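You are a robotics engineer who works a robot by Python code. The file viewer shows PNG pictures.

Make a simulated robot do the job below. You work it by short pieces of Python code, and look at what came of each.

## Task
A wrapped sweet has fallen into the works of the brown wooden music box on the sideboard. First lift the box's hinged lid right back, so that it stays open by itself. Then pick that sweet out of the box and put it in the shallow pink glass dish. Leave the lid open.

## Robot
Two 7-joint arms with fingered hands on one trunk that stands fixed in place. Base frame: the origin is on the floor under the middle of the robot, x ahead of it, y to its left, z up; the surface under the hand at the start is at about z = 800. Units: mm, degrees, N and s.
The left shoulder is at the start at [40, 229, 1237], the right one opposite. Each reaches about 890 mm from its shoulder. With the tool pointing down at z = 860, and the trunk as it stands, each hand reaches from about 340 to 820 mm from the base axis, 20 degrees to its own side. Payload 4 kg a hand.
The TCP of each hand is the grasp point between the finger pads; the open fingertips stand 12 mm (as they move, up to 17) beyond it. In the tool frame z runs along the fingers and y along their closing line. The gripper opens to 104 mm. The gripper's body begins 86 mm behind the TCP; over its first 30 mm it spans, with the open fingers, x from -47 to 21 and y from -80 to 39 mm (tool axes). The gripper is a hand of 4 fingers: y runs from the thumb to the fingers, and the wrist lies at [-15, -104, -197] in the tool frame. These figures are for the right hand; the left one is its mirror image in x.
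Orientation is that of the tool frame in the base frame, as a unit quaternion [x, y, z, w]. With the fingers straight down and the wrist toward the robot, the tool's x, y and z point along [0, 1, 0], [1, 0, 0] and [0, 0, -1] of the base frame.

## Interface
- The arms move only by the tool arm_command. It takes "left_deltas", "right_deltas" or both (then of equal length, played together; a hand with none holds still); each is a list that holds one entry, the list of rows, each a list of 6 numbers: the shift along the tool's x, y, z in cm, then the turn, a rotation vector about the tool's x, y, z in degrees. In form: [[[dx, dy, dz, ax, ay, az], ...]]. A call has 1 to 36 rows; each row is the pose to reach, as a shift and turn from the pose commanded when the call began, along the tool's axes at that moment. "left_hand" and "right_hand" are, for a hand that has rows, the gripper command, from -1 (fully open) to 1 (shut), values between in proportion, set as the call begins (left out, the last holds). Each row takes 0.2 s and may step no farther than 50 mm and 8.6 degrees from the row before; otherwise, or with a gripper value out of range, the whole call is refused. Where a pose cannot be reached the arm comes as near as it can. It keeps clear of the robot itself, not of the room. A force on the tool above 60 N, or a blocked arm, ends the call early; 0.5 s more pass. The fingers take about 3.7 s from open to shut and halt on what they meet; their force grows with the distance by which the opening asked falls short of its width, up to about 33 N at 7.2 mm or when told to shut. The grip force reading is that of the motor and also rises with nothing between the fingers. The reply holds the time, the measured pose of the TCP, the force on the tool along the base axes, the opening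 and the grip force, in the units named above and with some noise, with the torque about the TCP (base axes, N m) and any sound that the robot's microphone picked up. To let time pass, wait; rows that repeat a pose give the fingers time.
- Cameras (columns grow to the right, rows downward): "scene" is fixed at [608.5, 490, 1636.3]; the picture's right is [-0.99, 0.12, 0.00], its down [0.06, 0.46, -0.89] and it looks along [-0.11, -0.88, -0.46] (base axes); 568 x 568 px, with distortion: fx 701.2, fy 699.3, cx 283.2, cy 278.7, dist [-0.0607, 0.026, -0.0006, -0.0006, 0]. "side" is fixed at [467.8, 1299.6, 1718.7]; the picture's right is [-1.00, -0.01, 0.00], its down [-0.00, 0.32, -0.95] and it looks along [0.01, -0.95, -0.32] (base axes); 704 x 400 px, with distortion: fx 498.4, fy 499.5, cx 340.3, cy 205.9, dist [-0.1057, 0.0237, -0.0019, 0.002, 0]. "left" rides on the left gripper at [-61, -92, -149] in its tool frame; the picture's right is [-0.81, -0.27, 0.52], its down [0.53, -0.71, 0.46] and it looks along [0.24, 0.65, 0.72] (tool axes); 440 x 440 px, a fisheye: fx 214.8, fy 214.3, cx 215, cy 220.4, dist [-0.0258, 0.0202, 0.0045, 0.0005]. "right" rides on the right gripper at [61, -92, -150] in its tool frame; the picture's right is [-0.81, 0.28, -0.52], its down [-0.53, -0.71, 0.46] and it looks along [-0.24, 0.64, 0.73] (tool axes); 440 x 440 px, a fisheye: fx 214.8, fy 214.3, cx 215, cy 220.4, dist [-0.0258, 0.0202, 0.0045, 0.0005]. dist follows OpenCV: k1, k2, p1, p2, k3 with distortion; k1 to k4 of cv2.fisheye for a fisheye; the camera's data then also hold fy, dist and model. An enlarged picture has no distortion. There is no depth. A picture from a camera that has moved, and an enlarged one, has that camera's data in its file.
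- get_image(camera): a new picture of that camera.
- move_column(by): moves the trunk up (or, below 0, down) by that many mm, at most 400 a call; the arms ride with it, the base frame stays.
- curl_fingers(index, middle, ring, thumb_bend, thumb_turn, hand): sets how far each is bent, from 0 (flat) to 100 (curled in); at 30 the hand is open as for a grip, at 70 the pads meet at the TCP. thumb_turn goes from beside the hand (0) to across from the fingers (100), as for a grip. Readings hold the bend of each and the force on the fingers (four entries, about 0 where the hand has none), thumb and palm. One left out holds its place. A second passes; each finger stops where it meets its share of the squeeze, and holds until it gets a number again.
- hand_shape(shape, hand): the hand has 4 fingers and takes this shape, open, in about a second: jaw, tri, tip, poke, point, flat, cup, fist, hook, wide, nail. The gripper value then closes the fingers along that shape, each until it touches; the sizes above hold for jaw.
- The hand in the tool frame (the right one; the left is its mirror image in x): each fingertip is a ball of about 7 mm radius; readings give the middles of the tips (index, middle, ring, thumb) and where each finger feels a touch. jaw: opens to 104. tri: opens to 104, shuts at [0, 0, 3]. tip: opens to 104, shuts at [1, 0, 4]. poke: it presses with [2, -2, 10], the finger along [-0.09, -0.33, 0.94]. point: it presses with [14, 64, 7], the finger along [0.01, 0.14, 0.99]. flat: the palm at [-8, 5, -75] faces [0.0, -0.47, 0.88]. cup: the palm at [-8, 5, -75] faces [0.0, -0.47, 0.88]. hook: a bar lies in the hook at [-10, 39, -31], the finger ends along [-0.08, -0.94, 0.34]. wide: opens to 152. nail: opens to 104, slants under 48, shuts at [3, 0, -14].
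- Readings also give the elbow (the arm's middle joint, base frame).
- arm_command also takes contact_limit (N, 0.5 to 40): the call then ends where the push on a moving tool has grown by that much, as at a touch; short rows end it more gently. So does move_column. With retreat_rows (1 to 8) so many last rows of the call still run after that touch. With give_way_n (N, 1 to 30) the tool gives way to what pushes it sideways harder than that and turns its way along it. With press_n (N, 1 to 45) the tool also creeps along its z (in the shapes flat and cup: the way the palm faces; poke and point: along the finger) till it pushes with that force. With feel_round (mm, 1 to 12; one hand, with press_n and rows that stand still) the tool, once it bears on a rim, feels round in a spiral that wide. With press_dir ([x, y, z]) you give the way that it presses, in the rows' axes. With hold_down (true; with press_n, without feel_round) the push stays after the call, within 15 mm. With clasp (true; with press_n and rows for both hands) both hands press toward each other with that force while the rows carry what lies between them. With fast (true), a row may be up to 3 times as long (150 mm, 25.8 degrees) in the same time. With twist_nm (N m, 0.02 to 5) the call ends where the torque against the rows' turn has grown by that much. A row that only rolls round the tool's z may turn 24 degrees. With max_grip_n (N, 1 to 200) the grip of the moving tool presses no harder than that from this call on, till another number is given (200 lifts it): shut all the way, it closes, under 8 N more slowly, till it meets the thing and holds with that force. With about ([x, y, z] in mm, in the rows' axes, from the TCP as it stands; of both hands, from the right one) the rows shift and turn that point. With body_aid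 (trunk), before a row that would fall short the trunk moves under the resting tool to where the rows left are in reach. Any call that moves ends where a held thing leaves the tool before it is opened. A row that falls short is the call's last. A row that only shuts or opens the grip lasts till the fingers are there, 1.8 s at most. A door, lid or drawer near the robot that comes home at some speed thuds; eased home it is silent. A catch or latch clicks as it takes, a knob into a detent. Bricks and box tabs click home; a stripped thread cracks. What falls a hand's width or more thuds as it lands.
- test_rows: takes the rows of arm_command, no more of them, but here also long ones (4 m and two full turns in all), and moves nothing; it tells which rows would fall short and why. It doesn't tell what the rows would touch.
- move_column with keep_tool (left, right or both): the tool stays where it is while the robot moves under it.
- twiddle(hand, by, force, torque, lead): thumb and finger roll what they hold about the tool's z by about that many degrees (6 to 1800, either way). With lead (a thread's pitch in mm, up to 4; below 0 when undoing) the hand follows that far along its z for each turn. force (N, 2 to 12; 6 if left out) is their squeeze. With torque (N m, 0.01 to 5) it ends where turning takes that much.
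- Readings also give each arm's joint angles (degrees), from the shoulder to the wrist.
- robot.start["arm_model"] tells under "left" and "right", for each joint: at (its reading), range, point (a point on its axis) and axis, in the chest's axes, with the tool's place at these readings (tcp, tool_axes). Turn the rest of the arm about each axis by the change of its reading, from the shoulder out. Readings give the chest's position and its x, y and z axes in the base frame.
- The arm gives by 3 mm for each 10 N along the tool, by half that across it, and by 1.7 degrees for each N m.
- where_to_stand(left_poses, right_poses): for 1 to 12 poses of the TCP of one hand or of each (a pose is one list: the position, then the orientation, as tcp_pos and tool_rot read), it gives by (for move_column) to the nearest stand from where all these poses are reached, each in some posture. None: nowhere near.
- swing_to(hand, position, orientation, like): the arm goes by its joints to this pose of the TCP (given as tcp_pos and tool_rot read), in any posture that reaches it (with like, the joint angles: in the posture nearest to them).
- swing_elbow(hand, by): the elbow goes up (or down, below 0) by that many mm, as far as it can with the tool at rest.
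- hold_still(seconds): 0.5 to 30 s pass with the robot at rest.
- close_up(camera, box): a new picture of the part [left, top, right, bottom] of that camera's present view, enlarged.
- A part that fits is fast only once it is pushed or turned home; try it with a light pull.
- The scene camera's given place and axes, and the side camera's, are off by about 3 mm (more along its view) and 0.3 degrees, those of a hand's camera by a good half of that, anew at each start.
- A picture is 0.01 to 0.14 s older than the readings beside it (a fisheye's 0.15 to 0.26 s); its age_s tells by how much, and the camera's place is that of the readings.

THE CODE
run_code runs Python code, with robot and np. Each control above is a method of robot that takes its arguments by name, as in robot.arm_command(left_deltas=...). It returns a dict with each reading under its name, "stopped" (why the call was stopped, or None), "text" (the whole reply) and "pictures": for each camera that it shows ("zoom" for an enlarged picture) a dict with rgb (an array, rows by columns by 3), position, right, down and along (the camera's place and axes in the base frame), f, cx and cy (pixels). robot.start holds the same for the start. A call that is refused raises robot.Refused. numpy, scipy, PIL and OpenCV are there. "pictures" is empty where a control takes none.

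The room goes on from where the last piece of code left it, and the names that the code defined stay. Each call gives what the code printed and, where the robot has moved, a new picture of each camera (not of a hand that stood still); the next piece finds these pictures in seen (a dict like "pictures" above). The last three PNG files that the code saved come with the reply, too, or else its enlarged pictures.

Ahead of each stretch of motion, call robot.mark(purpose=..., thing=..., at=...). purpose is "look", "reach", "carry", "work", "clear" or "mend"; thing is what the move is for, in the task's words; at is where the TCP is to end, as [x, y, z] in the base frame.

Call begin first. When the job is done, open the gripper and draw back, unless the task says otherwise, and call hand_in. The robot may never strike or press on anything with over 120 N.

Request:
begin()

```text
The code runs in /workdir/runs/start0.
time: 0.0
left_tcp_pos: [482.1, 65.9, 1448.2]
left_tool_rot: [0.707, 0.708, 0.001, 0.0]
left_ft_force: [-0.2, 0.4, 0.3]
left_moment: [0.0, -0.01, 0.01]
left_width: 103.7
left_grip_force: 0.1
left_shape: jaw
left_bend: [30.0, 30.0, 30.0, 30.0, 97.0]
left_finger forces: [0.0, 0.0, 0.1, 0.0, 0.1, 0.0]
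left_fingertips: [[-5.7, 58.2, 2.6], [10.9, 58.9, 3.9], [28.4, 60.4, -0.2], [0.4, -59.0, 2.2]]
left_joint angles: [126.9, 20.2, -66.1, 82.5, 85.8, -113.4, 61.2]
left_elbow: [298.2, 320.0, 1449.2]
right_tcp_pos: [442.4, -351.5, 1380.9]
right_tool_rot: [0.707, 0.707, 0.001, 0.001]
right_ft_force: [-0.2, 0.0, -0.2]
right_moment: [-0.03, 0.0, 0.03]
right_width: 103.5
right_grip_force: 0.1
right_shape: jaw
right_bend: [30.0, 30.0, 30.0, 30.0, 97.0]
right_finger forces: [0.0, 0.0, 0.0, 0.1, 0.1, 0.1]
right_fingertips: [[6.1, 57.6, 2.9], [-11.4, 58.8, 3.9], [-28.2, 58.7, 0.5], [-0.2, -58.8, 1.5]]
right_joint angles: [0.4, 124.2, 36.1, 103.0, 114.8, -78.4, 31.2]
right_elbow: [61.5, -501.9, 1447.7]
trunk travel left (down, up): [-442.0, 65.0]
chest position: [16.8, -0.1, 1242.6]
chest axes: [[0.9999, 0.0002, -0.0134], [-0.0002, 1.0, 0.0], [0.0134, 0.0, 0.9999]]
at 0 s; pictures: scene, right, left, side
```

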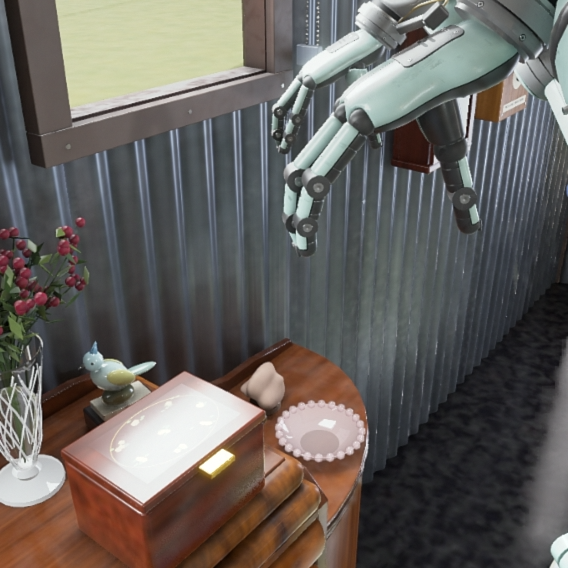

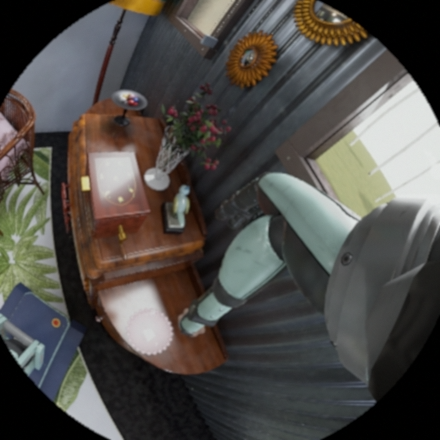

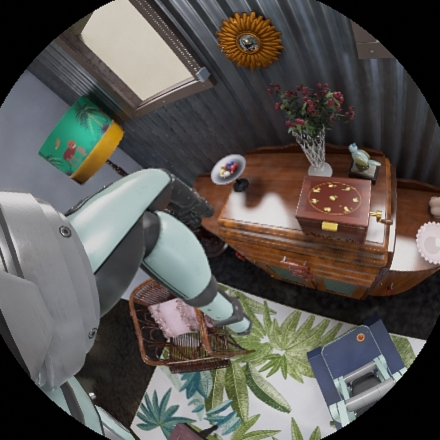

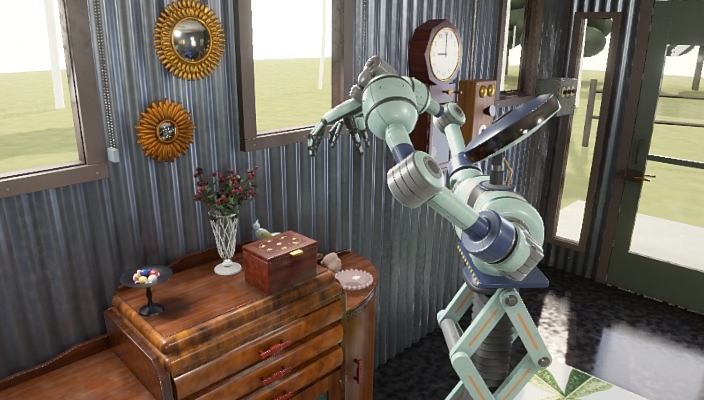

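```python
import json
print(robot.start.keys())
print(robot.start['arm_model'])
for k,p in robot.start['pictures'].items():
    print(k,{a:b for a,b in p.items() if a!='rgb'})
a=robot.close_up(camera='scene',box=[40,330,290,580-12])
b=robot.close_up(camera='side',box=[220,200,350,310])
c=robot.close_up(camera='left',box=[280,140,410,270])
for r in (a,b,c):
    p=r['pictures']['zoom'];print(p['rgb'].shape,{a:b for a,b in p.items() if a!='rgb'})
```

```text
dict_keys(['stopped', 'text', 'time', 'left_tcp_pos', 'left_tool_rot', 'left_ft_force', 'left_moment', 'left_width', 'left_grip_force', 'left_shape', 'left_bend', 'left_finger forces', 'left_fingertips', 'left_joint angles', 'left_elbow', 'right_tcp_pos', 'right_tool_rot', 'right_ft_force', 'right_moment', 'right_width', 'right_grip_force', 'right_shape', 'right_bend', 'right_finger forces', 'right_fingertips', 'right_joint angles', 'right_elbow', 'trunk travel left (down, up)', 'chest position', 'chest axes', 'pictures', 'arm_model'])
{'left': {'at': [126.95, 20.2, -66.14, 82.47, 85.76, -113.38, 61.22], 'range': [[-66.0, 170.0], [-23.0, 147.0], [-147.0, 147.0], [2.0, 144.0], [-164.0, 164.0], [-115.0, 115.0], [-172.0, 172.0]], 'point': [[23.4, 157.9, -4.3], [23.4, 228.9, -4.3], [100.2, 264.6, 55.0], [279.3, 321.8, 209.1], [311.7, 254.3, 283.3], [333.1, 81.4, 408.6], [367.4, 81.6, 365.6]], 'axis': [[0.0, -1.0, 0.0], [-0.6118, 0.0, 0.791], [-0.7424, -0.3453, -0.5741], [0.67, -0.3796, -0.638], [-0.0996, 0.8057, -0.5839], [-0.6842, -0.4815, -0.5477], [-0.6237, -0.003, 0.7817]], 'slides': [False, False, False, False, False, False, False], 'tcp': [443.0, 67.1, 214.3], 'tool_axes': [[-0.0019, 1.0, 0.0023], [0.9996, 0.0018, 0.0277], [0.0276, 0.0024, -0.9996]]}, 'right': {'at': [0.37, 124.19, 36.09, 102.97, 114.78, -78.36, 31.22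], 'range': [[-66.0, 170.0], [-23.0, 147.0], [-147.0, 147.0], [2.0, 144.0], [-164.0, 164.0], [-115.0, 115.0], [-172.0, 172.0]], 'point': [[23.4, -157.9, -4.3], [23.4, -228.9, -4.3], [22.3, -314.4, 53.8], [43.9, -503.8, 204.6], [127.8, -474.8, 261.4], [295.2, -365.7, 339.6], [329.5, -365.8, 296.6]], 'axis': [[0.0, -1.0, 0.0], [-0.9998, 0.0, -0.02], [-0.0112, -0.8272, 0.5618], [-0.6023, 0.4541, 0.6566], [0.7804, 0.5082, 0.3644], [0.4052, -0.8548, 0.3244], [0.6239, -0.0008, -0.7815]], 'slides': [False, False, False, False, False, False, False], 'tcp': [405.1, -351.0, 145.3], 'tool_axes': [[-0.0002, 1.0, -0.0012], [0.9996, 0.0002, 0.0279], [0.0279, -0.0012, -0.9996]]}}
scene {'position': array([ 608.5,  490. , 1636.3]), 'right': array([-0.9929,  0.1193,  0.    ]), 'down': array([ 0.0553,  0.4607, -0.8858]), 'along': array([-0.1056, -0.8795, -0.4641]), 'f': 701.2, 'cx': 283.2, 'cy': 278.7, 'fy': 699.3, 'dist': array([-0.0607,  0.026 , -0.0006, -0.0006,  0.    ]), 'model': 'radial', 'age_s': 0.11}
right {'position': array([ 350.4, -289.6, 1530.9]), 'right': array([ 0.2756, -0.8096,  0.5184]), 'down': array([-0.7119, -0.5343, -0.4559]), 'along': array([ 0.646 , -0.2433, -0.7235]), 'f': 214.8, 'cx': 215.0, 'cy': 220.4, 'fy': 214.3, 'dist': array([-0.0258,  0.0202,  0.0045,  0.0005]), 'model': 'fisheye', 'age_s': 0.203}
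left {'position': array([ 390.5,    5.5, 1597.6]), 'right': array([-0.274 , -0.8093, -0.5195]), 'down': array([-0.7149,  0.5328, -0.4528]), 'along': array([ 0.6433,  0.2473, -0.7246]), 'f': 214.8, 'cx': 215.0, 'cy': 220.4, 'fy': 214.3, 'dist': array([-0.0258,  0.0202,  0.0045,  0.0005]), 'model': 'fisheye', 'age_s': 0.193}
side {'position': array([ 467.8, 1299.6, 1718.7]), 'right': array([-1.    , -0.0077,  0.    ]), 'down': array([-0.0024,  0.3161, -0.9487]), 'along': array([ 0.0073, -0.9487, -0.3161]), 'f': 498.4, 'cx': 340.3, 'cy': 205.9, 'fy': 499.5, 'dist': array([-0.1057,  0.0237, -0.0019,  0.002 ,  0.    ]), 'model': 'radial', 'age_s': 0.095}
(568, 568, 3) {'position': array([ 608.5,  490. , 1636.3]), 'right': array([-0.9929,  0.1193,  0.    ]), 'down': array([ 0.0553,  0.4607, -0.8858]), 'along': array([-0.1056, -0.8795, -0.4641]), 'f': 1567.9, 'cx': 552.3, 'cy': -100.5, 'age_s': 0.11}
(397, 704, 3) {'position': array([ 467.8, 1299.6, 1718.7]), 'right': array([-1.    , -0.0077,  0.    ]), 'down': array([-0.0024,  0.3161, -0.9487]), 'along': array([ 0.0073, -0.9487, -0.3161]), 'f': 1777.6, 'cx': 552.1, 'cy': 21.0, 'age_s': 0.095}
(440, 440, 3) {'position': array([ 390.5,    5.5, 1597.6]), 'right': array([-0.274 , -0.8093, -0.5195]), 'down': array([-0.7149,  0.5328, -0.4528]), 'along': array([ 0.6433,  0.2473, -0.7246]), 'f': 409.0, 'cx': -128.3, 'cy': 267.9, 'age_s': 0.193}
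at 0 s; pictures: 002_zoom.png, 003_zoom.png, 004_zoom.png
```

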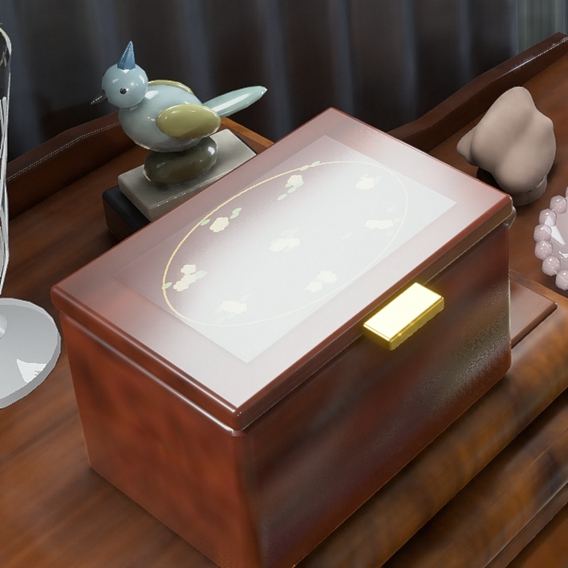

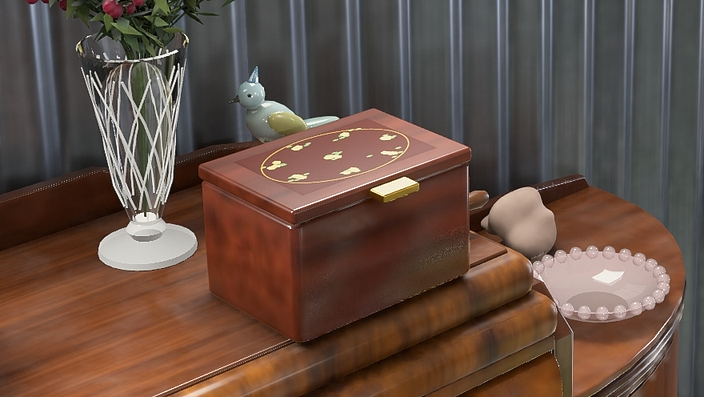

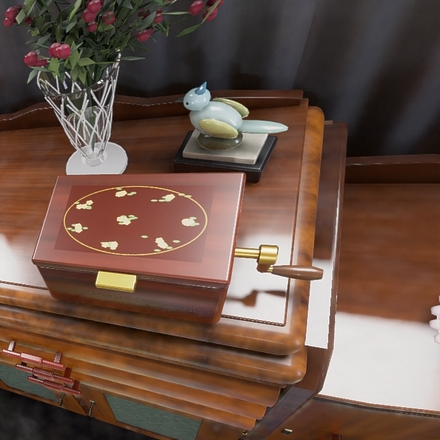

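```python
Z1,Z2,Z3=[r['pictures']['zoom'] for r in (a,b,c)]
d=robot.close_up(camera='right',box=[60,130,190,260]);Z4=d['pictures']['zoom']
e=robot.close_up(camera='right',box=[90,260,220,390]);Z5=e['pictures']['zoom']
f=robot.close_up(camera='scene',box=[230,340,380,490]);Z6=f['pictures']['zoom']
for p in (Z4,Z5,Z6):
    print(p['rgb'].shape,{a:b for a,b in p.items() if a!='rgb'})
```

```text
(440, 440, 3) {'position': array([ 350.4, -289.6, 1530.9]), 'right': array([ 0.2756, -0.8096,  0.5184]), 'down': array([-0.7119, -0.5343, -0.4559]), 'along': array([ 0.646 , -0.2433, -0.7235]), 'f': 518.8, 'cx': 500.7, 'cy': 306.2, 'age_s': 0.203}
(440, 440, 3) {'position': array([ 350.4, -289.6, 1530.9]), 'right': array([ 0.2756, -0.8096,  0.5184]), 'down': array([-0.7119, -0.5343, -0.4559]), 'along': array([ 0.646 , -0.2433, -0.7235]), 'f': 429.7, 'cx': 404.6, 'cy': -80.7, 'age_s': 0.203}
(568, 568, 3) {'position': array([ 608.5,  490. , 1636.3]), 'right': array([-0.9929,  0.1193,  0.    ]), 'down': array([ 0.0553,  0.4607, -0.8858]), 'along': array([-0.1056, -0.8795, -0.4641]), 'f': 2621.9, 'cx': 201.7, 'cy': -229.9, 'age_s': 0.11}
at 0 s; pictures: 005_zoom.png, 006_zoom.png, 007_zoom.png
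```

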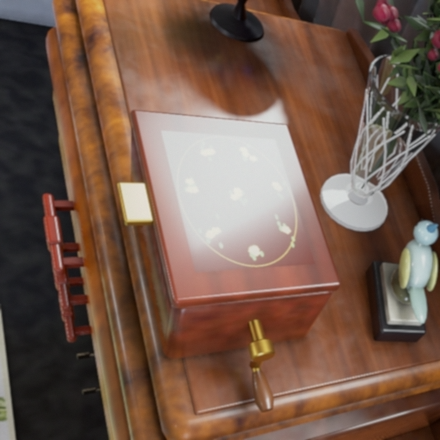

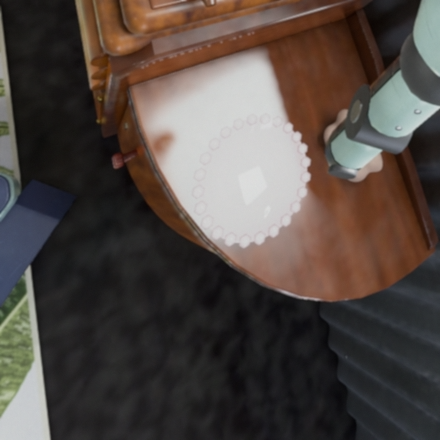

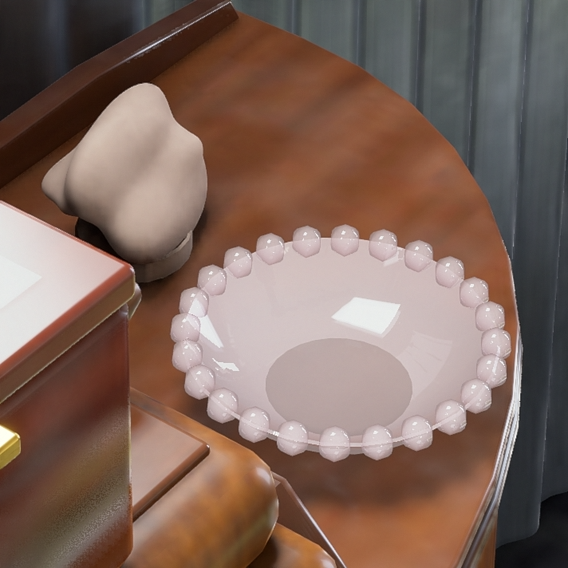

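```python
import cv2
from scipy.spatial.transform import Rotation as Rot
from PIL import Image, ImageDraw
np.set_printoptions(precision=1,suppress=True,linewidth=150)
def ray(p,u,v):
    fy=p.get('fy',p['f'])
    K=np.array([[p['f'],0,p['cx']],[0,fy,p['cy']],[0,0,1.]])
    pt=np.array([[[u,v]]],float)
    m=p.get('model')
    if m=='fisheye': x,y=cv2.fisheye.undistortPoints(pt,K,np.array(p['dist'],float)).ravel()
    elif m=='radial': x,y=cv2.undistortPoints(pt,K,np.array(p['dist'],float)).ravel()
    else: x,y=(u-p['cx'])/p['f'],(v-p['cy'])/fy
    d=x*np.array(p['right'])+y*np.array(p['down'])+np.array(p['along'])
    return np.array(p['position'],float),d/np.linalg.norm(d)
def proj(p,X):
    X=np.atleast_2d(np.array(X,float))-p['position']
    c=np.stack([X@p['right'],X@p['down'],X@p['along']],1)
    fy=p.get('fy',p['f'])
    K=np.array([[p['f'],0,p['cx']],[0,fy,p['cy']],[0,0,1.]])
    m=p.get('model')
    if m=='fisheye': uv=cv2.fisheye.projectPoints(c[None],np.zeros(3),np.zeros(3),K,np.array(p['dist'],float))[0].reshape(-1,2)
    elif m=='radial': uv=cv2.projectPoints(c,np.zeros(3),np.zeros(3),K,np.array(p['dist'],float))[0].reshape(-1,2)
    else: uv=np.stack([p['f']*c[:,0]/c[:,2]+p['cx'],fy*c[:,1]/c[:,2]+p['cy']],1)
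    return uv
def tri(obs):
    A=np.zeros((3,3));b=np.zeros(3)
    rs=[ray(p,*uv) for p,uv in obs]
    for o,d in rs:
        M=np.eye(3)-np.outer(d,d);A+=M;b+=M@o
    X=np.linalg.solve(A,b)
    res=[np.linalg.norm(np.cross(X-o,d)) for o,d in rs]
    return X,np.array(res)
def onz(p,uv,z):
    o,d=ray(p,*uv);return o+d*(z-o[2])/d[2]
pts={
'FL':[(Z1,(237,410)),(Z2,(293,210)),(Z3,(33,260)),(Z4,(133,111))],
'FR':[(Z1,(510,196)),(Z2,(470,148)),(Z3,(229,283)),(Z4,(174,302))],
'BR':[(Z1,(332,107)),(Z2,(374,108)),(Z3,(245,173)),(Z4,(338,284))],
'BL':[(Z1,(52,288)),(Z2,(199,165)),(Z3,(58,176)),(Z4,(287,124))],
'tabFL':[(Z1,(390,339)),(Z2,(384,195)),(Z3,(96,285)),(Z4,(118,183))],
'tabFR':[(Z1,(444,297)),(Z2,(419,183)),(Z3,(134,290)),(Z4,(126,220))],
'tabBL':[(Z1,(364,323)),(Z2,(371,189)),(Z3,(99,271)),(Z4,(144,183))],
'tabBR':[(Z1,(416,283)),(Z2,(405,177)),(Z3,(137,275)),(Z4,(151,217))],
'botFR':[(Z1,(511,368)),(Z2,(469,270)),(Z3,(217,324)),(Z4,(166,357))],
'botBL':[(Z1,(91,465)),(Z2,(210,291))],
'birdtop':[(Z1,(131,41)),(Z2,(257,66)),(Z3,(205,82))],
'birdtail':[(Z1,(266,90)),(Z2,(339,118)),(Z3,(287,128))],
'vasebase':[(Z2,(147,245)),(Z3,(97,160)),(Z4,(354,202))],
'crankend':[(Z3,(323,273)),(Z4,(267,409))],
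'dish':[(Z6,(340,338)),(Z2,(600,283)),(Z5,(252,181))],
}
P={}
for k,o in pts.items():
    P[k],r=tri(o);print(k,P[k],r)
```

```text
FL [ 687.7  -40.9 1104.2] [1.3 5.1 3.4 3.1]
FR [ 549.3 -178.5 1103.8] [2.2 4.1 3.2 3.3]
BR [ 645.2 -273.4 1104.2] [1.2 4.7 2.3 3.6]
BL [ 784.3 -135.4 1103.3] [0.9 5.1 3.1 2.4]
tabFL [ 617.2  -81.  1100.9] [1.7 4.2 3.5 2.7]
tabFR [ 590.1 -107.8 1100.9] [1.2 3.5 3.  1.8]
tabBL [ 629.9  -93.5 1101.1] [1.3 3.7 2.8 2.5]
tabBR [ 603.4 -119.5 1101.6] [0.8 3.2 2.5 1.4]
botFR [ 551.1 -177.1  983.4] [1.1 4.8 3.2 2.7]
botBL [ 782.2 -129.9  987. ] [2.6 2.6]
birdtop [ 764.  -320.9 1129.7] [0.7 3.5 2.8]
birdtail [ 692.8 -367.2 1057.8] [1.3 3.2 2.1]
vasebase [ 858.8 -226.   983.1] [5.  2.2 6.3]
crankend [ 539.6 -281.9 1011.1] [0.3 0.3]
dish [ 425.5 -457.7  830.4] [4.2 3.4 7.5]
at 0 s; pictures: none, as the robot has not moved
```

```python
S0=robot.start['pictures']
def zoom(cam,X,half,pic=None):
    p=pic if pic is not None else robot.get_image(camera=cam)['pictures'][cam]
    u,v=proj(p,X)[0]
    H,W=p['rgb'].shape[:2]
    hx=half*W/H
    l=int(round(np.clip(u-hx,0,W-2*hx)));t=int(round(np.clip(v-half,0,H-2*half)))
    return robot.close_up(camera=cam,box=[l,t,min(W,int(l+2*hx)),min(H,int(t+2*half))])['pictures']['zoom']
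tab=np.array([610,-100,1098.])
T1=zoom('scene',tab,45);T2=zoom('side',tab,30);T4=zoom('right',[600,-220,1085],36)
```

```text
at 0 s; pictures: 009_zoom.png, 011_zoom.png, 013_zoom.png
```

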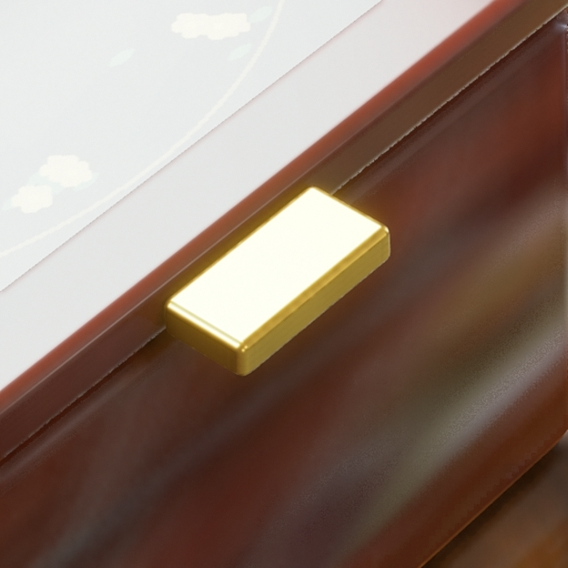

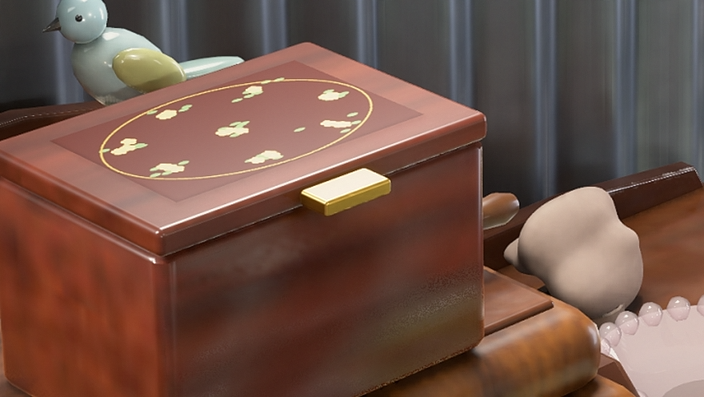

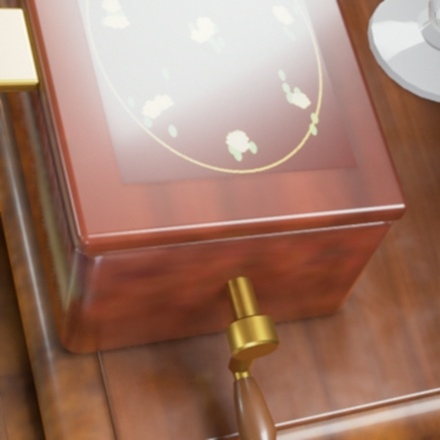

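```python
T3=zoom('left',[660,-150,1100],42);T5=zoom('right',[660,-120,1100],36);T6=zoom('scene',[740,-90,1060],70)
```

```text
at 0 s; pictures: 015_zoom.png, 017_zoom.png, 019_zoom.png
```

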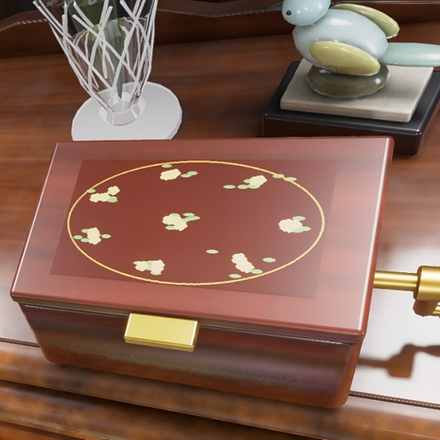

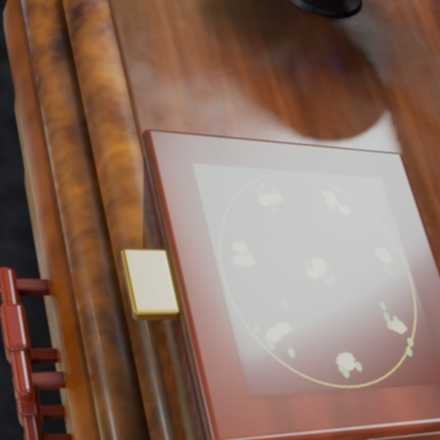

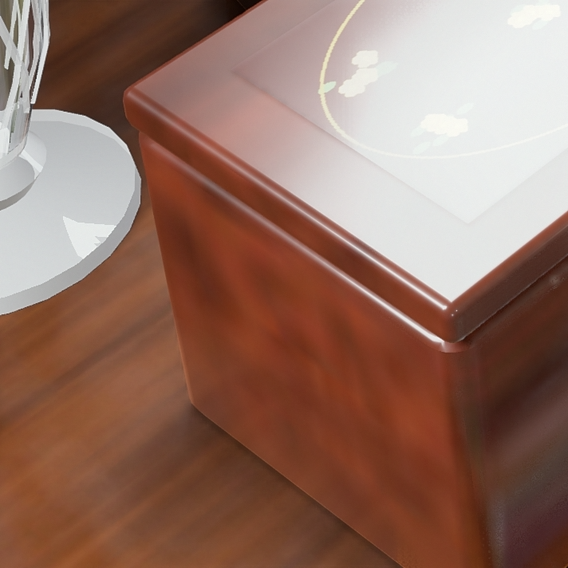

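```python
from scipy.optimize import least_squares
camof={id(Z1):0,id(Z6):0,id(T1):0,id(T6):0,id(Z2):1,id(T2):1,id(Z3):2,id(T3):2,id(Z4):3,id(Z5):3,id(T4):3,id(T5):3}
def adj(p,c):
    q=dict(p);R=Rot.from_rotvec(np.radians(c[3:6])).as_matrix()
    q['position']=p['position']+c[:3]
    for k in('right','down','along'):q[k]=R@p[k]
    return q
obs={
'FL':[(T6,(452,306)),(T2,(161,230)),(T3,(10,292)),(T5,(144,130))],
'FR':[(Z1,(511,196)),(T2,(486,115)),(T3,(363,331)),(T4,(80,240))],
'BR':[(Z1,(332,107)),(T2,(307,41)),(T3,(394,137)),(T4,(405,205))],
'BL':[(T6,(124,90)),(Z2,(199,165)),(T3,(56,142)),(T5,(401,153))],
'tFL':[(T1,(243,347)),(T2,(325,204)),(T3,(124,337)),(T5,(123,250))],
'tFR':[(T1,(389,228)),(T2,(390,180)),(T3,(193,345)),(T5,(136,314))],
'tBL':[(T1,(166,303)),(T2,(302,191)),(T3,(129,314)),(T5,(164,250))],
'tBR':[(T1,(312,185)),(T2,(364,168)),(T3,(198,320)),(T5,(179,313))],
'tFLb':[(T1,(244,377)),(T2,(325,215))],
'tFRb':[(T1,(390,257)),(T2,(390,192))],
'FLb':[(T6,(454,343)),(T2,(162,255))],
'FRb':[(T2,(486,137)),(T4,(80,257))],
'BRb':[(T4,(401,220))],
'BLb':[(T6,(128,124))],
'birdtop':pts['birdtop'],'birdtail':pts['birdtail'],
}
def model(m):
    cx,cy,zt,yaw,W,D,th,tw,td,tz,tt=m[:11]
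    h=np.array([np.cos(yaw),np.sin(yaw),0]);b=np.array([np.sin(yaw),-np.cos(yaw),0]);u=np.array([0,0,1.]);c=np.array([cx,cy,zt])
    M={'FL':c+h*W/2-b*D/2,'FR':c-h*W/2-b*D/2,'BR':c-h*W/2+b*D/2,'BL':c+h*W/2+b*D/2}
    for k in list(M):M[k+'b']=M[k]-u*th
    t=c-b*D/2-u*tz
    M.update(tBL=t+h*tw/2,tBR=t-h*tw/2,tFL=t+h*tw/2-b*td,tFR=t-h*tw/2-b*td)
    M['tFLb']=M['tFL']-u*tt;M['tFRb']=M['tFR']-u*tt
    M['birdtop']=m[11:14];M['birdtail']=m[14:17]
    return M
sig=np.array([[3,3,3,.3,.3,.3]]*2+[[1.7,1.7,1.7,.17,.17,.17]]*2)
def res(x):
    M=model(x[:17]);C=x[17:].reshape(4,6);r=[]
    for k,o in obs.items():
        for p,uv in o:
            q=adj(p,C[camof[id(p)]])
            dep=(M[k]-q['position'])@q['along']
            r+=list((proj(q,M[k])[0]-uv)*dep/p['f']/0.6)
    return np.r_[r,(C/sig).ravel()]
x0=np.r_[667,-157,1104,np.radians(45),195,135,12,38,18,3,7,P['birdtop'],P['birdtail'],np.zeros(24)]
s=least_squares(res,x0);x=s.x
cov=np.linalg.inv(s.jac.T@s.jac)
print(x[:17],np.degrees(x[3]));print(np.sqrt(np.diag(cov))[:11]);CAM=x[17:].reshape(4,6);print(np.round(CAM,2).tolist());print(np.sqrt(np.mean(s.fun**2)))
BM=model(x[:17]);print(BM)
```

```text
[ 663.9 -155.6 1107.2    0.8  195.8  136.3   12.2   38.7   19.1    5.1    6.2  760.3 -320.8 1131.6  689.2 -367.2 1059.8] 45.07697998061438
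[1.6 1.6 2.  0.  0.6 0.5 0.4 0.3 0.3 0.3 0.4]
[[-0.67, 4.93, -2.01, -0.35, -0.07, -0.23], [0.68, -1.95, -2.12, -0.05, 0.18, -0.16], [-0.27, -1.19, 0.06, -0.05, -0.08, -0.03], [0.27, 0.23, 1.27, 0.15, -0.16, 0.12]]
1.0200513036377001
{'FL': array([ 684.8,  -38.2, 1107.2]), 'FR': array([ 546.5, -176.9, 1107.2]), 'BR': array([ 643. , -273.1, 1107.2]), 'BL': array([ 781.3, -134.4, 1107.2]), 'FLb': array([ 684.8,  -38.2, 1095.1]), 'FRb': array([ 546.5, -176.9, 1095.1]), 'BRb': array([ 643. , -273.1, 1095.1]), 'BLb': array([ 781.3, -134.4, 1095.1]), 'tBL': array([ 629.3,  -93.8, 1102.2]), 'tBR': array([ 602. , -121.2, 1102.2]), 'tFL': array([ 615.8,  -80.4, 1102.2]), 'tFR': array([ 588.5, -107.8, 1102.2]), 'tFLb': array([ 615.8,  -80.4, 1096. ]), 'tFRb': array([ 588.5, -107.8, 1096. ]), 'birdtop': array([ 760.3, -320.8, 1131.6]), 'birdtail': array([ 689.2, -367.2, 1059.8])}
at 0 s; pictures: none, as the robot has not moved
```

```python
fl=[840,-240,1270]
F3=zoom('left',fl,55);F4=zoom('right',fl,55);F2=zoom('side',fl,42)
```

```text
at 0 s; pictures: 021_zoom.png, 023_zoom.png, 025_zoom.png
```

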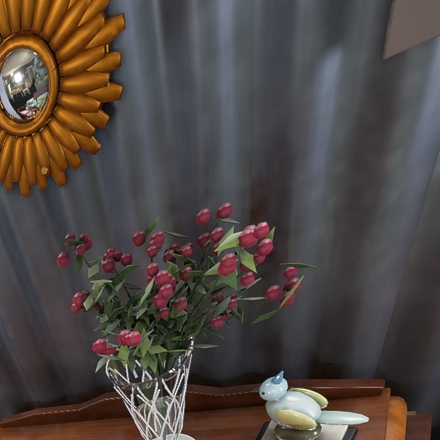

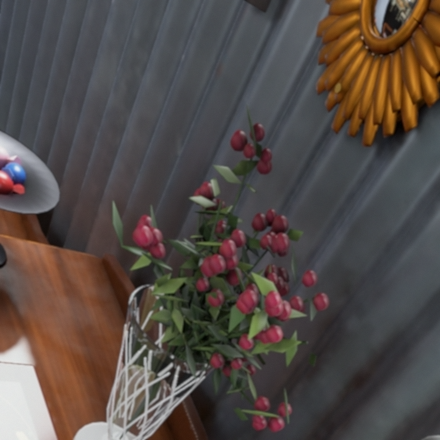

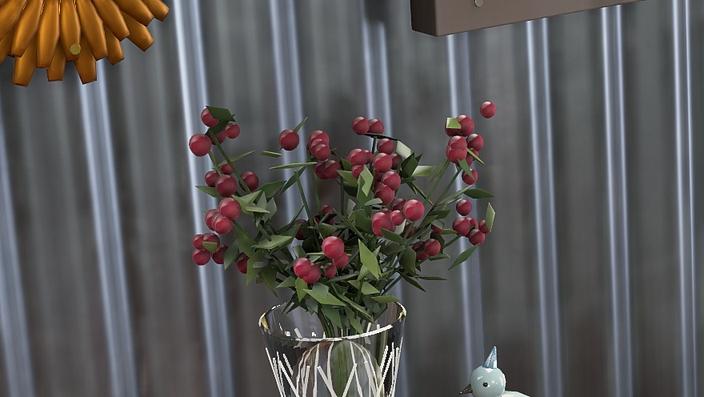

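```python
yaw=x[3];Hh=np.array([np.cos(yaw),np.sin(yaw),0]);Bb=np.array([np.sin(yaw),-np.cos(yaw),0]);Uu=np.array([0,0,1.])
C0=np.array([x[0],x[1],0]);HINGE=C0+Bb*67+Uu*1095
def box(X):X=np.array(X)-C0;return np.stack([X@Bb,X@Hh,X@Uu],-1)
def unbox(b,h,z):return C0+b*Bb+h*Hh+z*Uu
aF2,aF3,aF4=adj(F2,CAM[1]),adj(F3,CAM[2]),adj(F4,CAM[3])
for n,o in {'a':[(aF2,(487,109)),(aF3,(264,245)),(aF4,(273,308))],
 'b':[(aF2,(457,148)),(aF3,(228,265)),(aF4,(247,301))],
 'c':[(aF2,(470,228)),(aF3,(286,290)),(aF4,(270,415))],
 'd':[(aF2,(318,262)),(aF3,(115,342)),(aF4,(148,238))],
 'e':[(aF2,(395,216)),(aF3,(165,287)),(aF4,(218,262))],
 'vaserim':[(aF2,(332,318)),(aF3,(150,362)),(aF4,(170,328))]}.items():
    X,r=tri(o);print(n,X,box(X),r)
DISH,r=tri([(adj(Z6,CAM[0]),(340,338)),(adj(Z2,CAM[1]),(600,283)),(adj(Z5,CAM[3]),(252,181))]);print(DISH,r)
AM=robot.start['arm_model']
last=robot.start
def chest(r=None):
    r=r or last
    return np.array(r['chest position']),np.array(r['chest axes']).T
def fk(hand,q,r=None,dz=0):
    m=AM[hand];R=np.eye(3);t=np.zeros(3);J=[]
    for i in range(7):
        p=np.array(m['point'][i]);a=np.array(m['axis'][i]);a=a/np.linalg.norm(a)
        J.append(R@p+t)
        Ri=Rot.from_rotvec(a*np.radians(q[i]-m['at'][i])).as_matrix()
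        t=R@(p-Ri@p)+t;R=R@Ri
    cp,cR=chest(r);cp=cp+[0,0,dz]
    return cp+cR@(R@np.array(m['tcp'])+t),cR@R@np.array(m['tool_axes']).T,np.array([cp+cR@j for j in J])
for hnd in('left','right'):
    p,R,J=fk(hnd,last[hnd+'_joint angles']);print(p,last[hnd+'_tcp_pos'],np.round(R,3).tolist(),J)
```

```text
a [ 748.4 -284.2 1315.2] [ 150.6  -31.4 1315.2] [6.6 7.2 1.6]
b [ 769.6 -267.5 1296.1] [ 153.8   -4.5 1296.1] [1.5 0.9 0.7]
c [ 776.6 -331.6 1220. ] [ 204.  -45. 1220.] [0.4 0.4 0.8]
d [ 844.7 -176.3 1243.3] [ 142.5  113.  1243.3] [5.1 8.6 6.8]
e [ 814.9 -232.2 1273.1] [ 161.    52.5 1273.1] [15.6  9.6  6.9]
vaserim [ 849.4 -219.1 1183.7] [ 176.1   86.  1183.7] [6.7 4.3 3.7]
[ 422.9 -454.5  834.8] [4.2 1.5 3. ]
[ 462.4   67.  1450.6] [482.1, 65.9, 1448.2] [[-0.001, 1.0, 0.013], [1.0, 0.001, 0.003], [0.003, 0.013, -1.0]] [[  40.1  157.8 1238. ]
 [  40.1  228.8 1238. ]
 [ 117.7  264.5 1296.2]
 [ 299.   321.8 1447.7]
 [ 332.4  254.3 1521.5]
 [ 355.4   81.4 1646.5]
 [ 389.1   81.5 1603. ]]
[ 423.6 -350.9 1382.5] [442.4, -351.5, 1380.9] [[-0.001, 1.0, 0.014], [1.0, 0.001, -0.002], [-0.002, 0.014, -1.0]] [[  40.2 -158.  1238. ]
 [  40.2 -229.  1238. ]
 [  39.9 -314.5 1296.1]
 [  63.4 -503.9 1446.7]
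 [ 148.  -474.8 1502.3]
 [ 316.4 -365.5 1578.3]
 [ 350.1 -365.6 1534.8]]
at 0 s; pictures: none, as the robot has not moved
```

```python
def pose(hand,r=None):
    r=r or last
    return np.array(r[hand+'_tcp_pos'],float),Rot.from_quat(r[hand+'_tool_rot']).as_matrix()
def tips(hand,r=None):
    r=r or last;p,R=pose(hand,r);return p+np.array(r[hand+'_fingertips'])@R.T
def overlay(p,X,name,rad=None,lines=None,col=(255,0,0)):
    im=Image.fromarray(p['rgb'].astype(np.uint8));d=ImageDraw.Draw(im)
    if X is not None:
      for Xi in np.atleast_2d(X):
        u,v=proj(p,Xi)[0];r=2 if rad is None else rad*p['f']/((Xi-p['position'])@p['along'])
        d.ellipse([u-r,v-r,u+r,v+r],outline=col)
    for L in lines or []:
        d.line([tuple(a) for a in proj(p,L)],fill=(0,255,0))
    im.save(name)
G1=zoom('scene',tips('left')[1]*.5+.5*tips('left')[3],110);overlay(adj(G1,CAM[0]),tips('left'),'g1.png',7)
G2=zoom('scene',tips('right')[1],50);overlay(adj(G2,CAM[0]),tips('right'),'g2.png',7)
G3=zoom('side',tips('left')[1],40);overlay(adj(G3,CAM[1]),np.r_[tips('left'),tips('right')],'g3.png',7)
```

```text
at 0 s; pictures: g1.png, g2.png, g3.png
```

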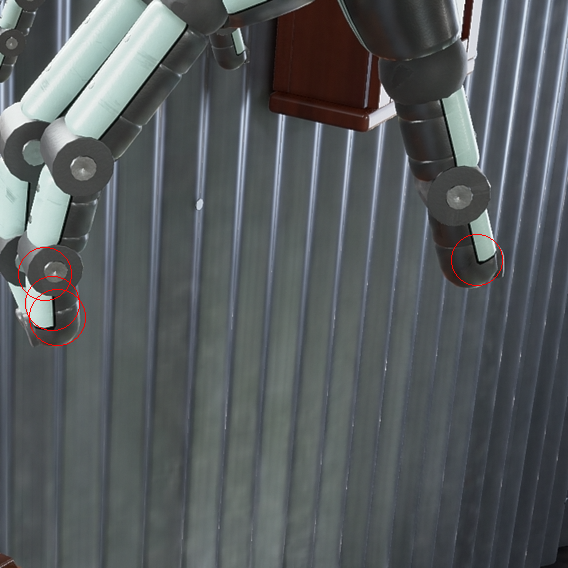

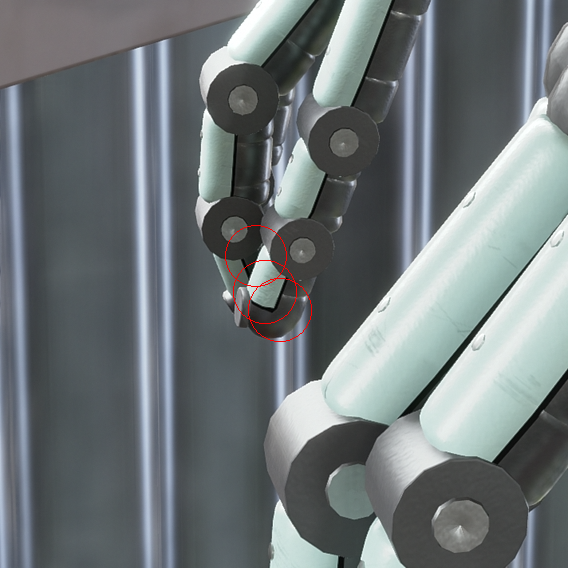

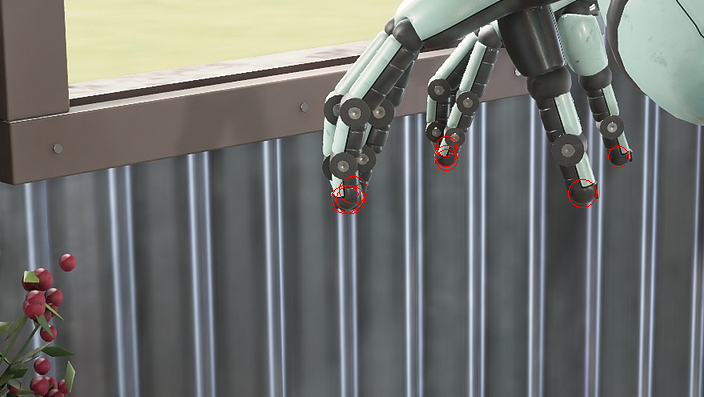

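```python
def rows_from(p0,R0,poses):
    out=[]
    for p,R in poses:
        out.append([float(v) for v in np.r_[R0.T@(np.array(p)-p0)/10,np.degrees(Rot.from_matrix(R0.T@R).as_rotvec())]])
    return out
def steps(p0,R0,poses):
    L=[(p0,R0)]+list(poses)
    return np.array([[np.linalg.norm(b[0]-a[0]),np.degrees(Rot.from_matrix(a[1].T@b[1]).magnitude())] for a,b in zip(L,L[1:])])
def slerp(R0,R1,t):return R0@Rot.from_rotvec(Rot.from_matrix(R0.T@R1).as_rotvec()*t).as_matrix()
def bez(C,t):
    C=[np.array(c,float) for c in C]
    while len(C)>1:C=[a*(1-t)+b*t for a,b in zip(C,C[1:])]
    return C[0]
def ease(t):t=np.clip(t,0,1);return t*t*(3-2*t)
def Rpitch(al):
    a=np.radians(al);z=Bb*np.cos(a)-Uu*np.sin(a);y=Uu*np.cos(a)+Bb*np.sin(a)
    return np.stack([np.cross(y,z),y,z],1)
def lidaxes(th):
    t=np.radians(th);return -Bb*np.cos(t)+Uu*np.sin(t),Uu*np.cos(t)+Bb*np.sin(t)
def lidpose(th,al,r,n=-6.,thumb=np.array([0,-17.5,3.]),h=-2):
    e,nn=lidaxes(th);R=Rpitch(al)
    return HINGE+e*r+nn*n+Hh*h-R@thumb,R
pL,RL=pose('left')
pg,Rg=lidpose(0,10,146,n=-12)
pre=pg-Bb*35
N=20
app=[(bez([pL,pL+[10,-10,-120],pre-Bb*70+[0,0,20],pre],ease((i+1)/N)),slerp(RL,Rg,ease((i+1)/(N-1)))) for i in range(N)]
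print(pg,pre,steps(pL,RL,app).max(0))
print(robot.test_rows(left_deltas=[rows_from(pL,RL,app)])['text'])
arc=[lidpose(th,10+th*50/105,146-17*ease((th-10)/70)) for th in np.arange(0,113,8)]
print(robot.test_rows(left_deltas=[rows_from(pL,RL,app+arc)])['text'])
sh=np.array([57,229,1237.])
for p,R in arc: w=p+R@[15,-104,-197];print(p,w,np.linalg.norm(w-sh))
```

```text
[ 606.6 -101.3 1100.8] [ 581.8  -76.6 1100.8] [34.9  7.1]
every row is in reach
left fingertips at the last pose, as now bent (base frame): [[585.0, -88.0, 1156.0], [598.0, -77.0, 1157.0], [607.0, -62.0, 1159.0], [574.0, -68.0, 1041.0]]
left hand would fall short: row 35 (row 35: joint 2 at its end (1 is at the shoulder); short by 18.0 mm and 4.0 degrees; no clear posture reaches the last pose from here; with body_aid the robot looks for a place from which the rows are in reach)
left fingertips at the last pose, as now bent (base frame): [[782.0, -284.0, 1250.0], [795.0, -273.0, 1249.0], [806.0, -260.0, 1253.0], [712.0, -206.0, 1198.0]]
[ 606.6 -101.3 1106.8] [ 467.1   59.  1038.5] 486.2250707132421
[ 607.9 -102.6 1127.1] [ 465.4   60.7 1073.1] 471.17595638513603
[ 611.4 -106.1 1147. ] [ 466.7   59.4 1107.5] 461.96980369555246
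[ 617.5 -112.2 1165.6] [ 471.3   54.8 1140.7] 459.6303819790292
[ 625.8 -120.4 1182.3] [ 478.8   47.3 1172.2] 463.79505603528384
[ 635.8 -130.4 1196.7] [ 488.7   37.4 1201.4] 473.6194501152317
[ 647.1 -141.7 1208.7] [ 500.6   25.6 1228.2] 488.0323772207352
[ 659.2 -153.8 1218.3] [ 513.9   12.3 1252.5] 505.9548436953769
[ 671.8 -166.3 1225.6] [ 528.5   -2.2 1274.4] 526.4638022677451
[ 684.7 -179.2 1231. ] [ 544.   -17.7 1294.1] 548.8835562448462
[ 697.7 -192.2 1234.9] [ 560.3  -34.  1312.1] 572.8153726662171
[ 710.9 -205.4 1236.9] [ 577.5  -51.1 1327.7] 598.0384855320578
[ 724.3 -218.7 1236.3] [ 595.5  -69.  1340.4] 624.0786869170854
[ 737.5 -231.9 1233.1] [ 613.9  -87.4 1350.1] 650.412952324659
[ 750.3 -244.7 1227.4] [ 632.5 -106.  1356.8] 676.5874460513977
at 0 s; pictures: scene, side
```

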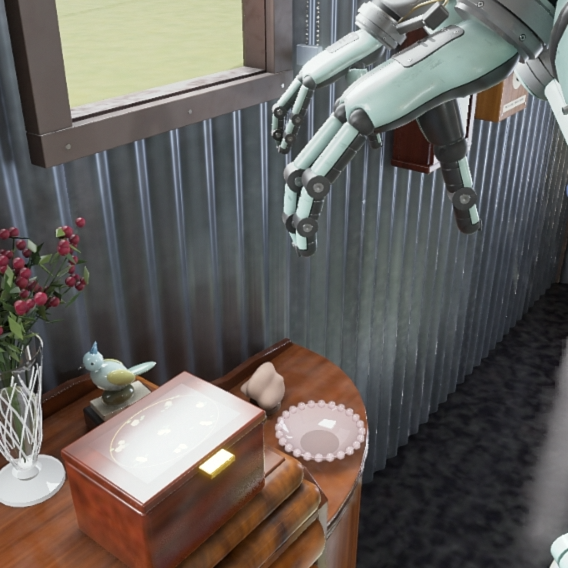

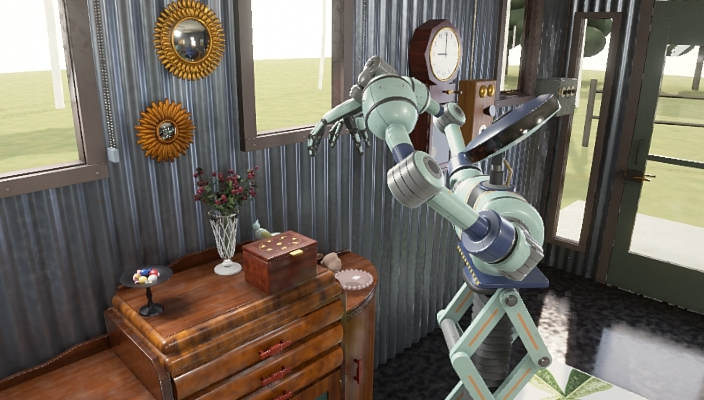

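```python
for alend,yw in [(55,0),(50,0),(45,0),(55,10),(50,10)]:
    ths=[0,20,40,60,80,90,100,104,107,110,113,116,120]
    arc=[]
    for th in ths:
        p,R=lidpose(th,10+(alend-10)*min(1,th/90),146-22*ease((th-10)/70))
        arc.append((p,Rot.from_euler('z',yw*min(1,th/90),degrees=True).as_matrix()@R))
    print(alend,yw,robot.test_rows(left_deltas=[rows_from(pL,RL,app+arc)])['text'].split('\n')[0][:200])
pR,RR=pose('right')
for yw in (0,15,25,35):
    arc=[]
    for th in ths:
        p,R=lidpose(th,10+55*min(1,th/100),146-17*ease((th-10)/70))
        arc.append((p,R@Rot.from_euler('y',yw,degrees=True).as_matrix()))
    a2=[(arc[0][0]-Bb*60,arc[0][1])]
    print('right',yw,arc[0][1][:,2],robot.test_rows(right_deltas=[rows_from(pR,RR,a2+arc)])['text'].split('\n')[0][:300])
```

```text
55 0 left hand would fall short: row 31, 32, 33 (row 31: joint 2 at its end (1 is at the shoulder); short by 4.0 mm and 0.0 degrees; no clear posture reaches the last pose from here; with body_aid the robo
50 0 left hand would fall short: row 33 (row 33: joint 2 at its end (1 is at the shoulder); short by 7.0 mm and 0.0 degrees; the last pose is in reach with the trunk moved by 50.0 mm; with body_aid the rob
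45 0 every row is in reach
55 10 left hand would fall short: row 33 (row 33: joint 2 at its end (1 is at the shoulder); short by 10.0 mm and 0.0 degrees; no clear posture reaches the last pose from here; with body_aid the robot looks
50 10 every row is in reach
right 0 [ 0.7 -0.7 -0.2] right hand would fall short: row 1, 2, 3, 4, 5, 6, 7, 8, 9, 10, 11, 12, 13, 14 (row 1: joint 2, 6 at its end (1 is at the shoulder); short by 179.0 mm and 39.0 degrees; another posture of the arm reaches the last pose; with body_aid the robot looks for a place from which the rows are in reach)
right 15 [ 0.9 -0.5 -0.2] right hand would fall short: row 1, 2, 3, 4, 5, 6, 7, 8, 9, 10, 11, 12, 13, 14 (row 1: joint 1, 2, 6 at its end (1 is at the shoulder); short by 149.0 mm and 31.0 degrees; another posture of the arm reaches the last pose; with body_aid the robot looks for a place from which the rows are in reach)
right 25 [ 0.9 -0.3 -0.2] right hand would fall short: row 1, 2, 3, 4, 5, 6 (row 1: joint 1, 2, 6 at its end (1 is at the shoulder); short by 131.0 mm and 26.0 degrees; another posture of the arm reaches the last pose; with body_aid the robot looks for a place from which the rows are in reach)
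right 35 [ 1.  -0.2 -0.1] right hand would fall short: row 1, 2, 3, 4, 5 (row 1: joint 1, 2 at its end (1 is at the shoulder); short by 113.0 mm and 23.0 degrees; another posture of the arm reaches the last pose; with body_aid the robot looks for a place from which the rows are in reach)
at 0 s; pictures: scene, side
```

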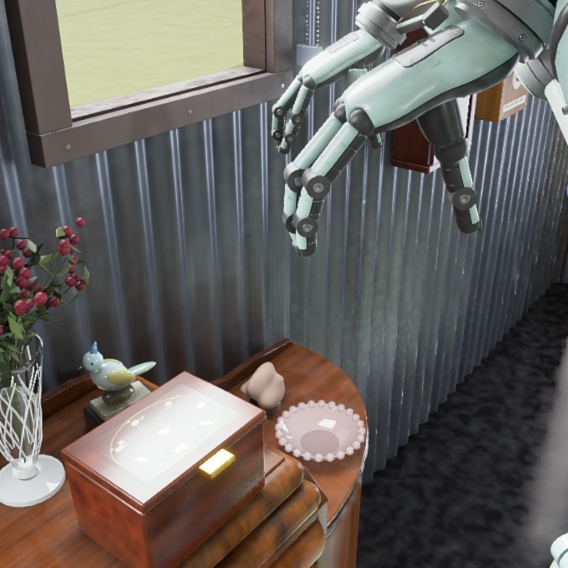

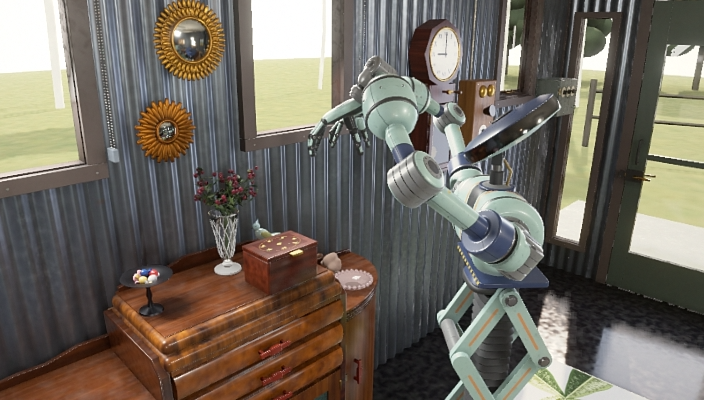

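```python
def show(r,hand):
    print('t',r['time'],'stopped',r['stopped'])
    for k in ('tcp_pos','tool_rot','ft_force','moment','width','grip_force','bend','finger forces','fingertips','joint angles','elbow'):print(' ',k,r.get(hand+'_'+k))
    print([l for l in r['text'].split('\n') if not l.startswith(('left_','right_','time','chest axes'))]+[l for l in r['text'].split('\n') if 'touch' in l])
CMD={'left':pose('left'),'right':pose('right')}
def go(hand,poses,grip=None,frm=None,**kw):
    global last
    p0,R0=frm or CMD[hand]
    a={hand+'_deltas':[rows_from(p0,R0,poses)]}
    if grip is not None:a[hand+'_hand']=grip
    last=robot.arm_command(**a,**kw)
    CMD[hand]=poses[-1] if last['stopped'] is None else pose(hand)
    show(last,hand);print('  aim',poses[-1][0],'rot err',np.degrees(Rot.from_matrix(pose(hand)[1]@poses[-1][1].T).as_rotvec()))
    return last
pg,Rg=lidpose(0,10,146,n=-13,thumb=np.array([0,-20.5,5.]))
pre=pg-Bb*25
N=20
app=[(bez([pL,pL+[10,-10,-120],pre-Bb*70+[0,0,20],pre],ease((i+1)/N)),slerp(RL,Rg,ease((i+1)/(N-1)))) for i in range(N)]
robot.mark(purpose='reach',thing="the music box's lid",at=pg.tolist())
go('left',app,grip=0.5);
```

```text
t 4.9 stopped None
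  tcp_pos [584.4, -82.7, 1101.9]
  tool_rot [0.709, 0.293, 0.247, 0.593]
  ft_force [-0.3, -0.3, 1.0]
  moment [0.02, -0.02, 0.04]
  width 25.4
  grip_force 0.0
  bend [60.0, 60.0, 60.0, 60.0, 100.0]
  finger forces [0.0, 0.1, 0.1, 0.1, 0.0, 0.0]
  fingertips [[-6.3, 20.1, 3.9], [11.3, 19.9, 4.9], [27.0, 20.8, 1.2], [0.3, -21.4, 2.9]]
  joint angles [50.5, 27.7, -74.3, 101.6, -85.6, -33.5, 134.1]
  elbow [291.3, 364.6, 1041.5]
["left joints allow a turn about the tool's z of: [170.0, -190.0]", 'trunk travel left (down, up): [-442.0, 65.0]', 'chest position: [16.8, -0.2, 1242.1]']
  aim [ 587.9  -82.7 1103.1] rot err [ 0.2 -0.  -0. ]
at 5 s; pictures: scene, left, side
```

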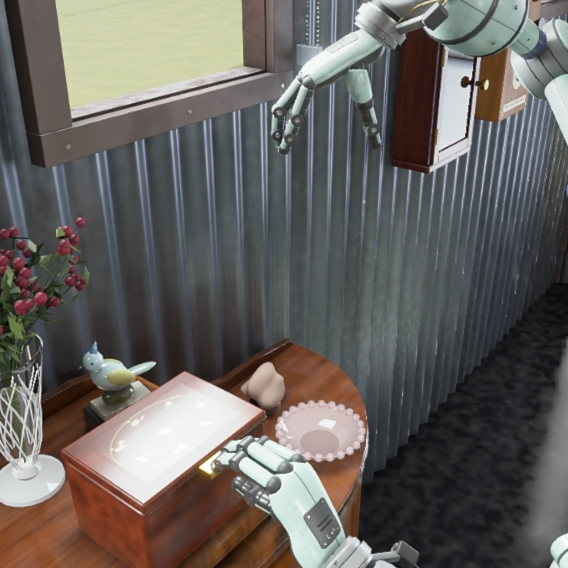

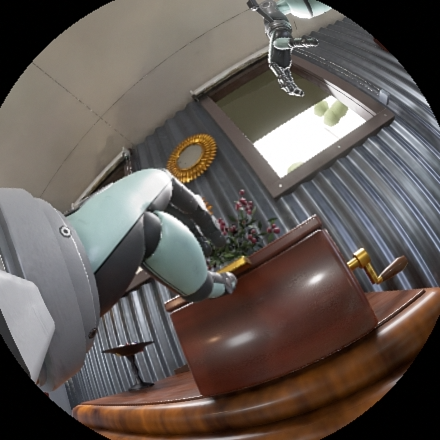

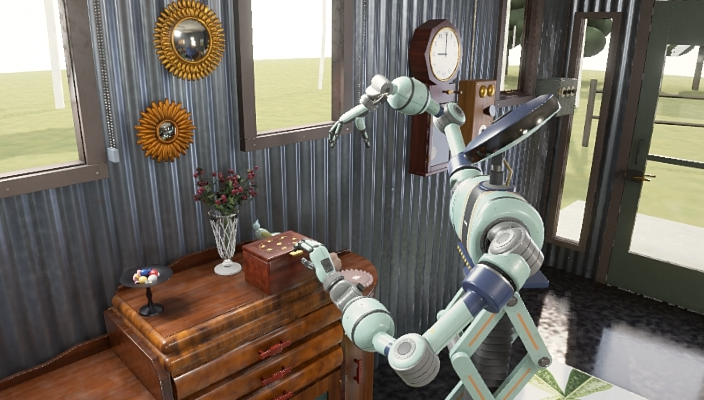

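```python
def lidlines(th,hinge=None):
    hg=HINGE if hinge is None else hinge
    Rm=Rot.from_rotvec(Hh*np.radians(th)).as_matrix()
    M={k:hg+Rm@(v-hg) for k,v in BM.items()}
    return [np.array([M[k] for k in L]) for L in (['FL','FR','BR','BL','FL'],['FLb','FRb','BRb','BLb','FLb'],['tBL','tFL','tFR','tBR'],['tFL','tFLb','tFRb','tFR'])]
G1=zoom('left',tab+[-20,-20,0],75);overlay(G1,tips('left'),'g1.png',7,lidlines(0))
G2=zoom('right',tab+[-20,20,0],36);overlay(adj(G2,CAM[3]),tips('left'),'g2.png',7,lidlines(0))
G3=zoom('scene',tab+[-30,30,0],75);overlay(adj(G3,CAM[0]),tips('left'),'g3.png',7,lidlines(0))
print(last['right_tcp_pos'],last['chest axes'],lidlines(90)[2])
```

```text
[442.8, -351.2, 1380.7] [[0.9999, 0.0001, -0.0134], [-0.0001, 1.0, 0.0001], [0.0134, -0.0001, 0.9999]] [[ 730.1 -194.3 1230.1]
 [ 730.1 -194.3 1249.2]
 [ 702.8 -221.7 1249.2]
 [ 702.8 -221.7 1230.1]]
at 5 s; pictures: g1.png, g2.png, g3.png
```

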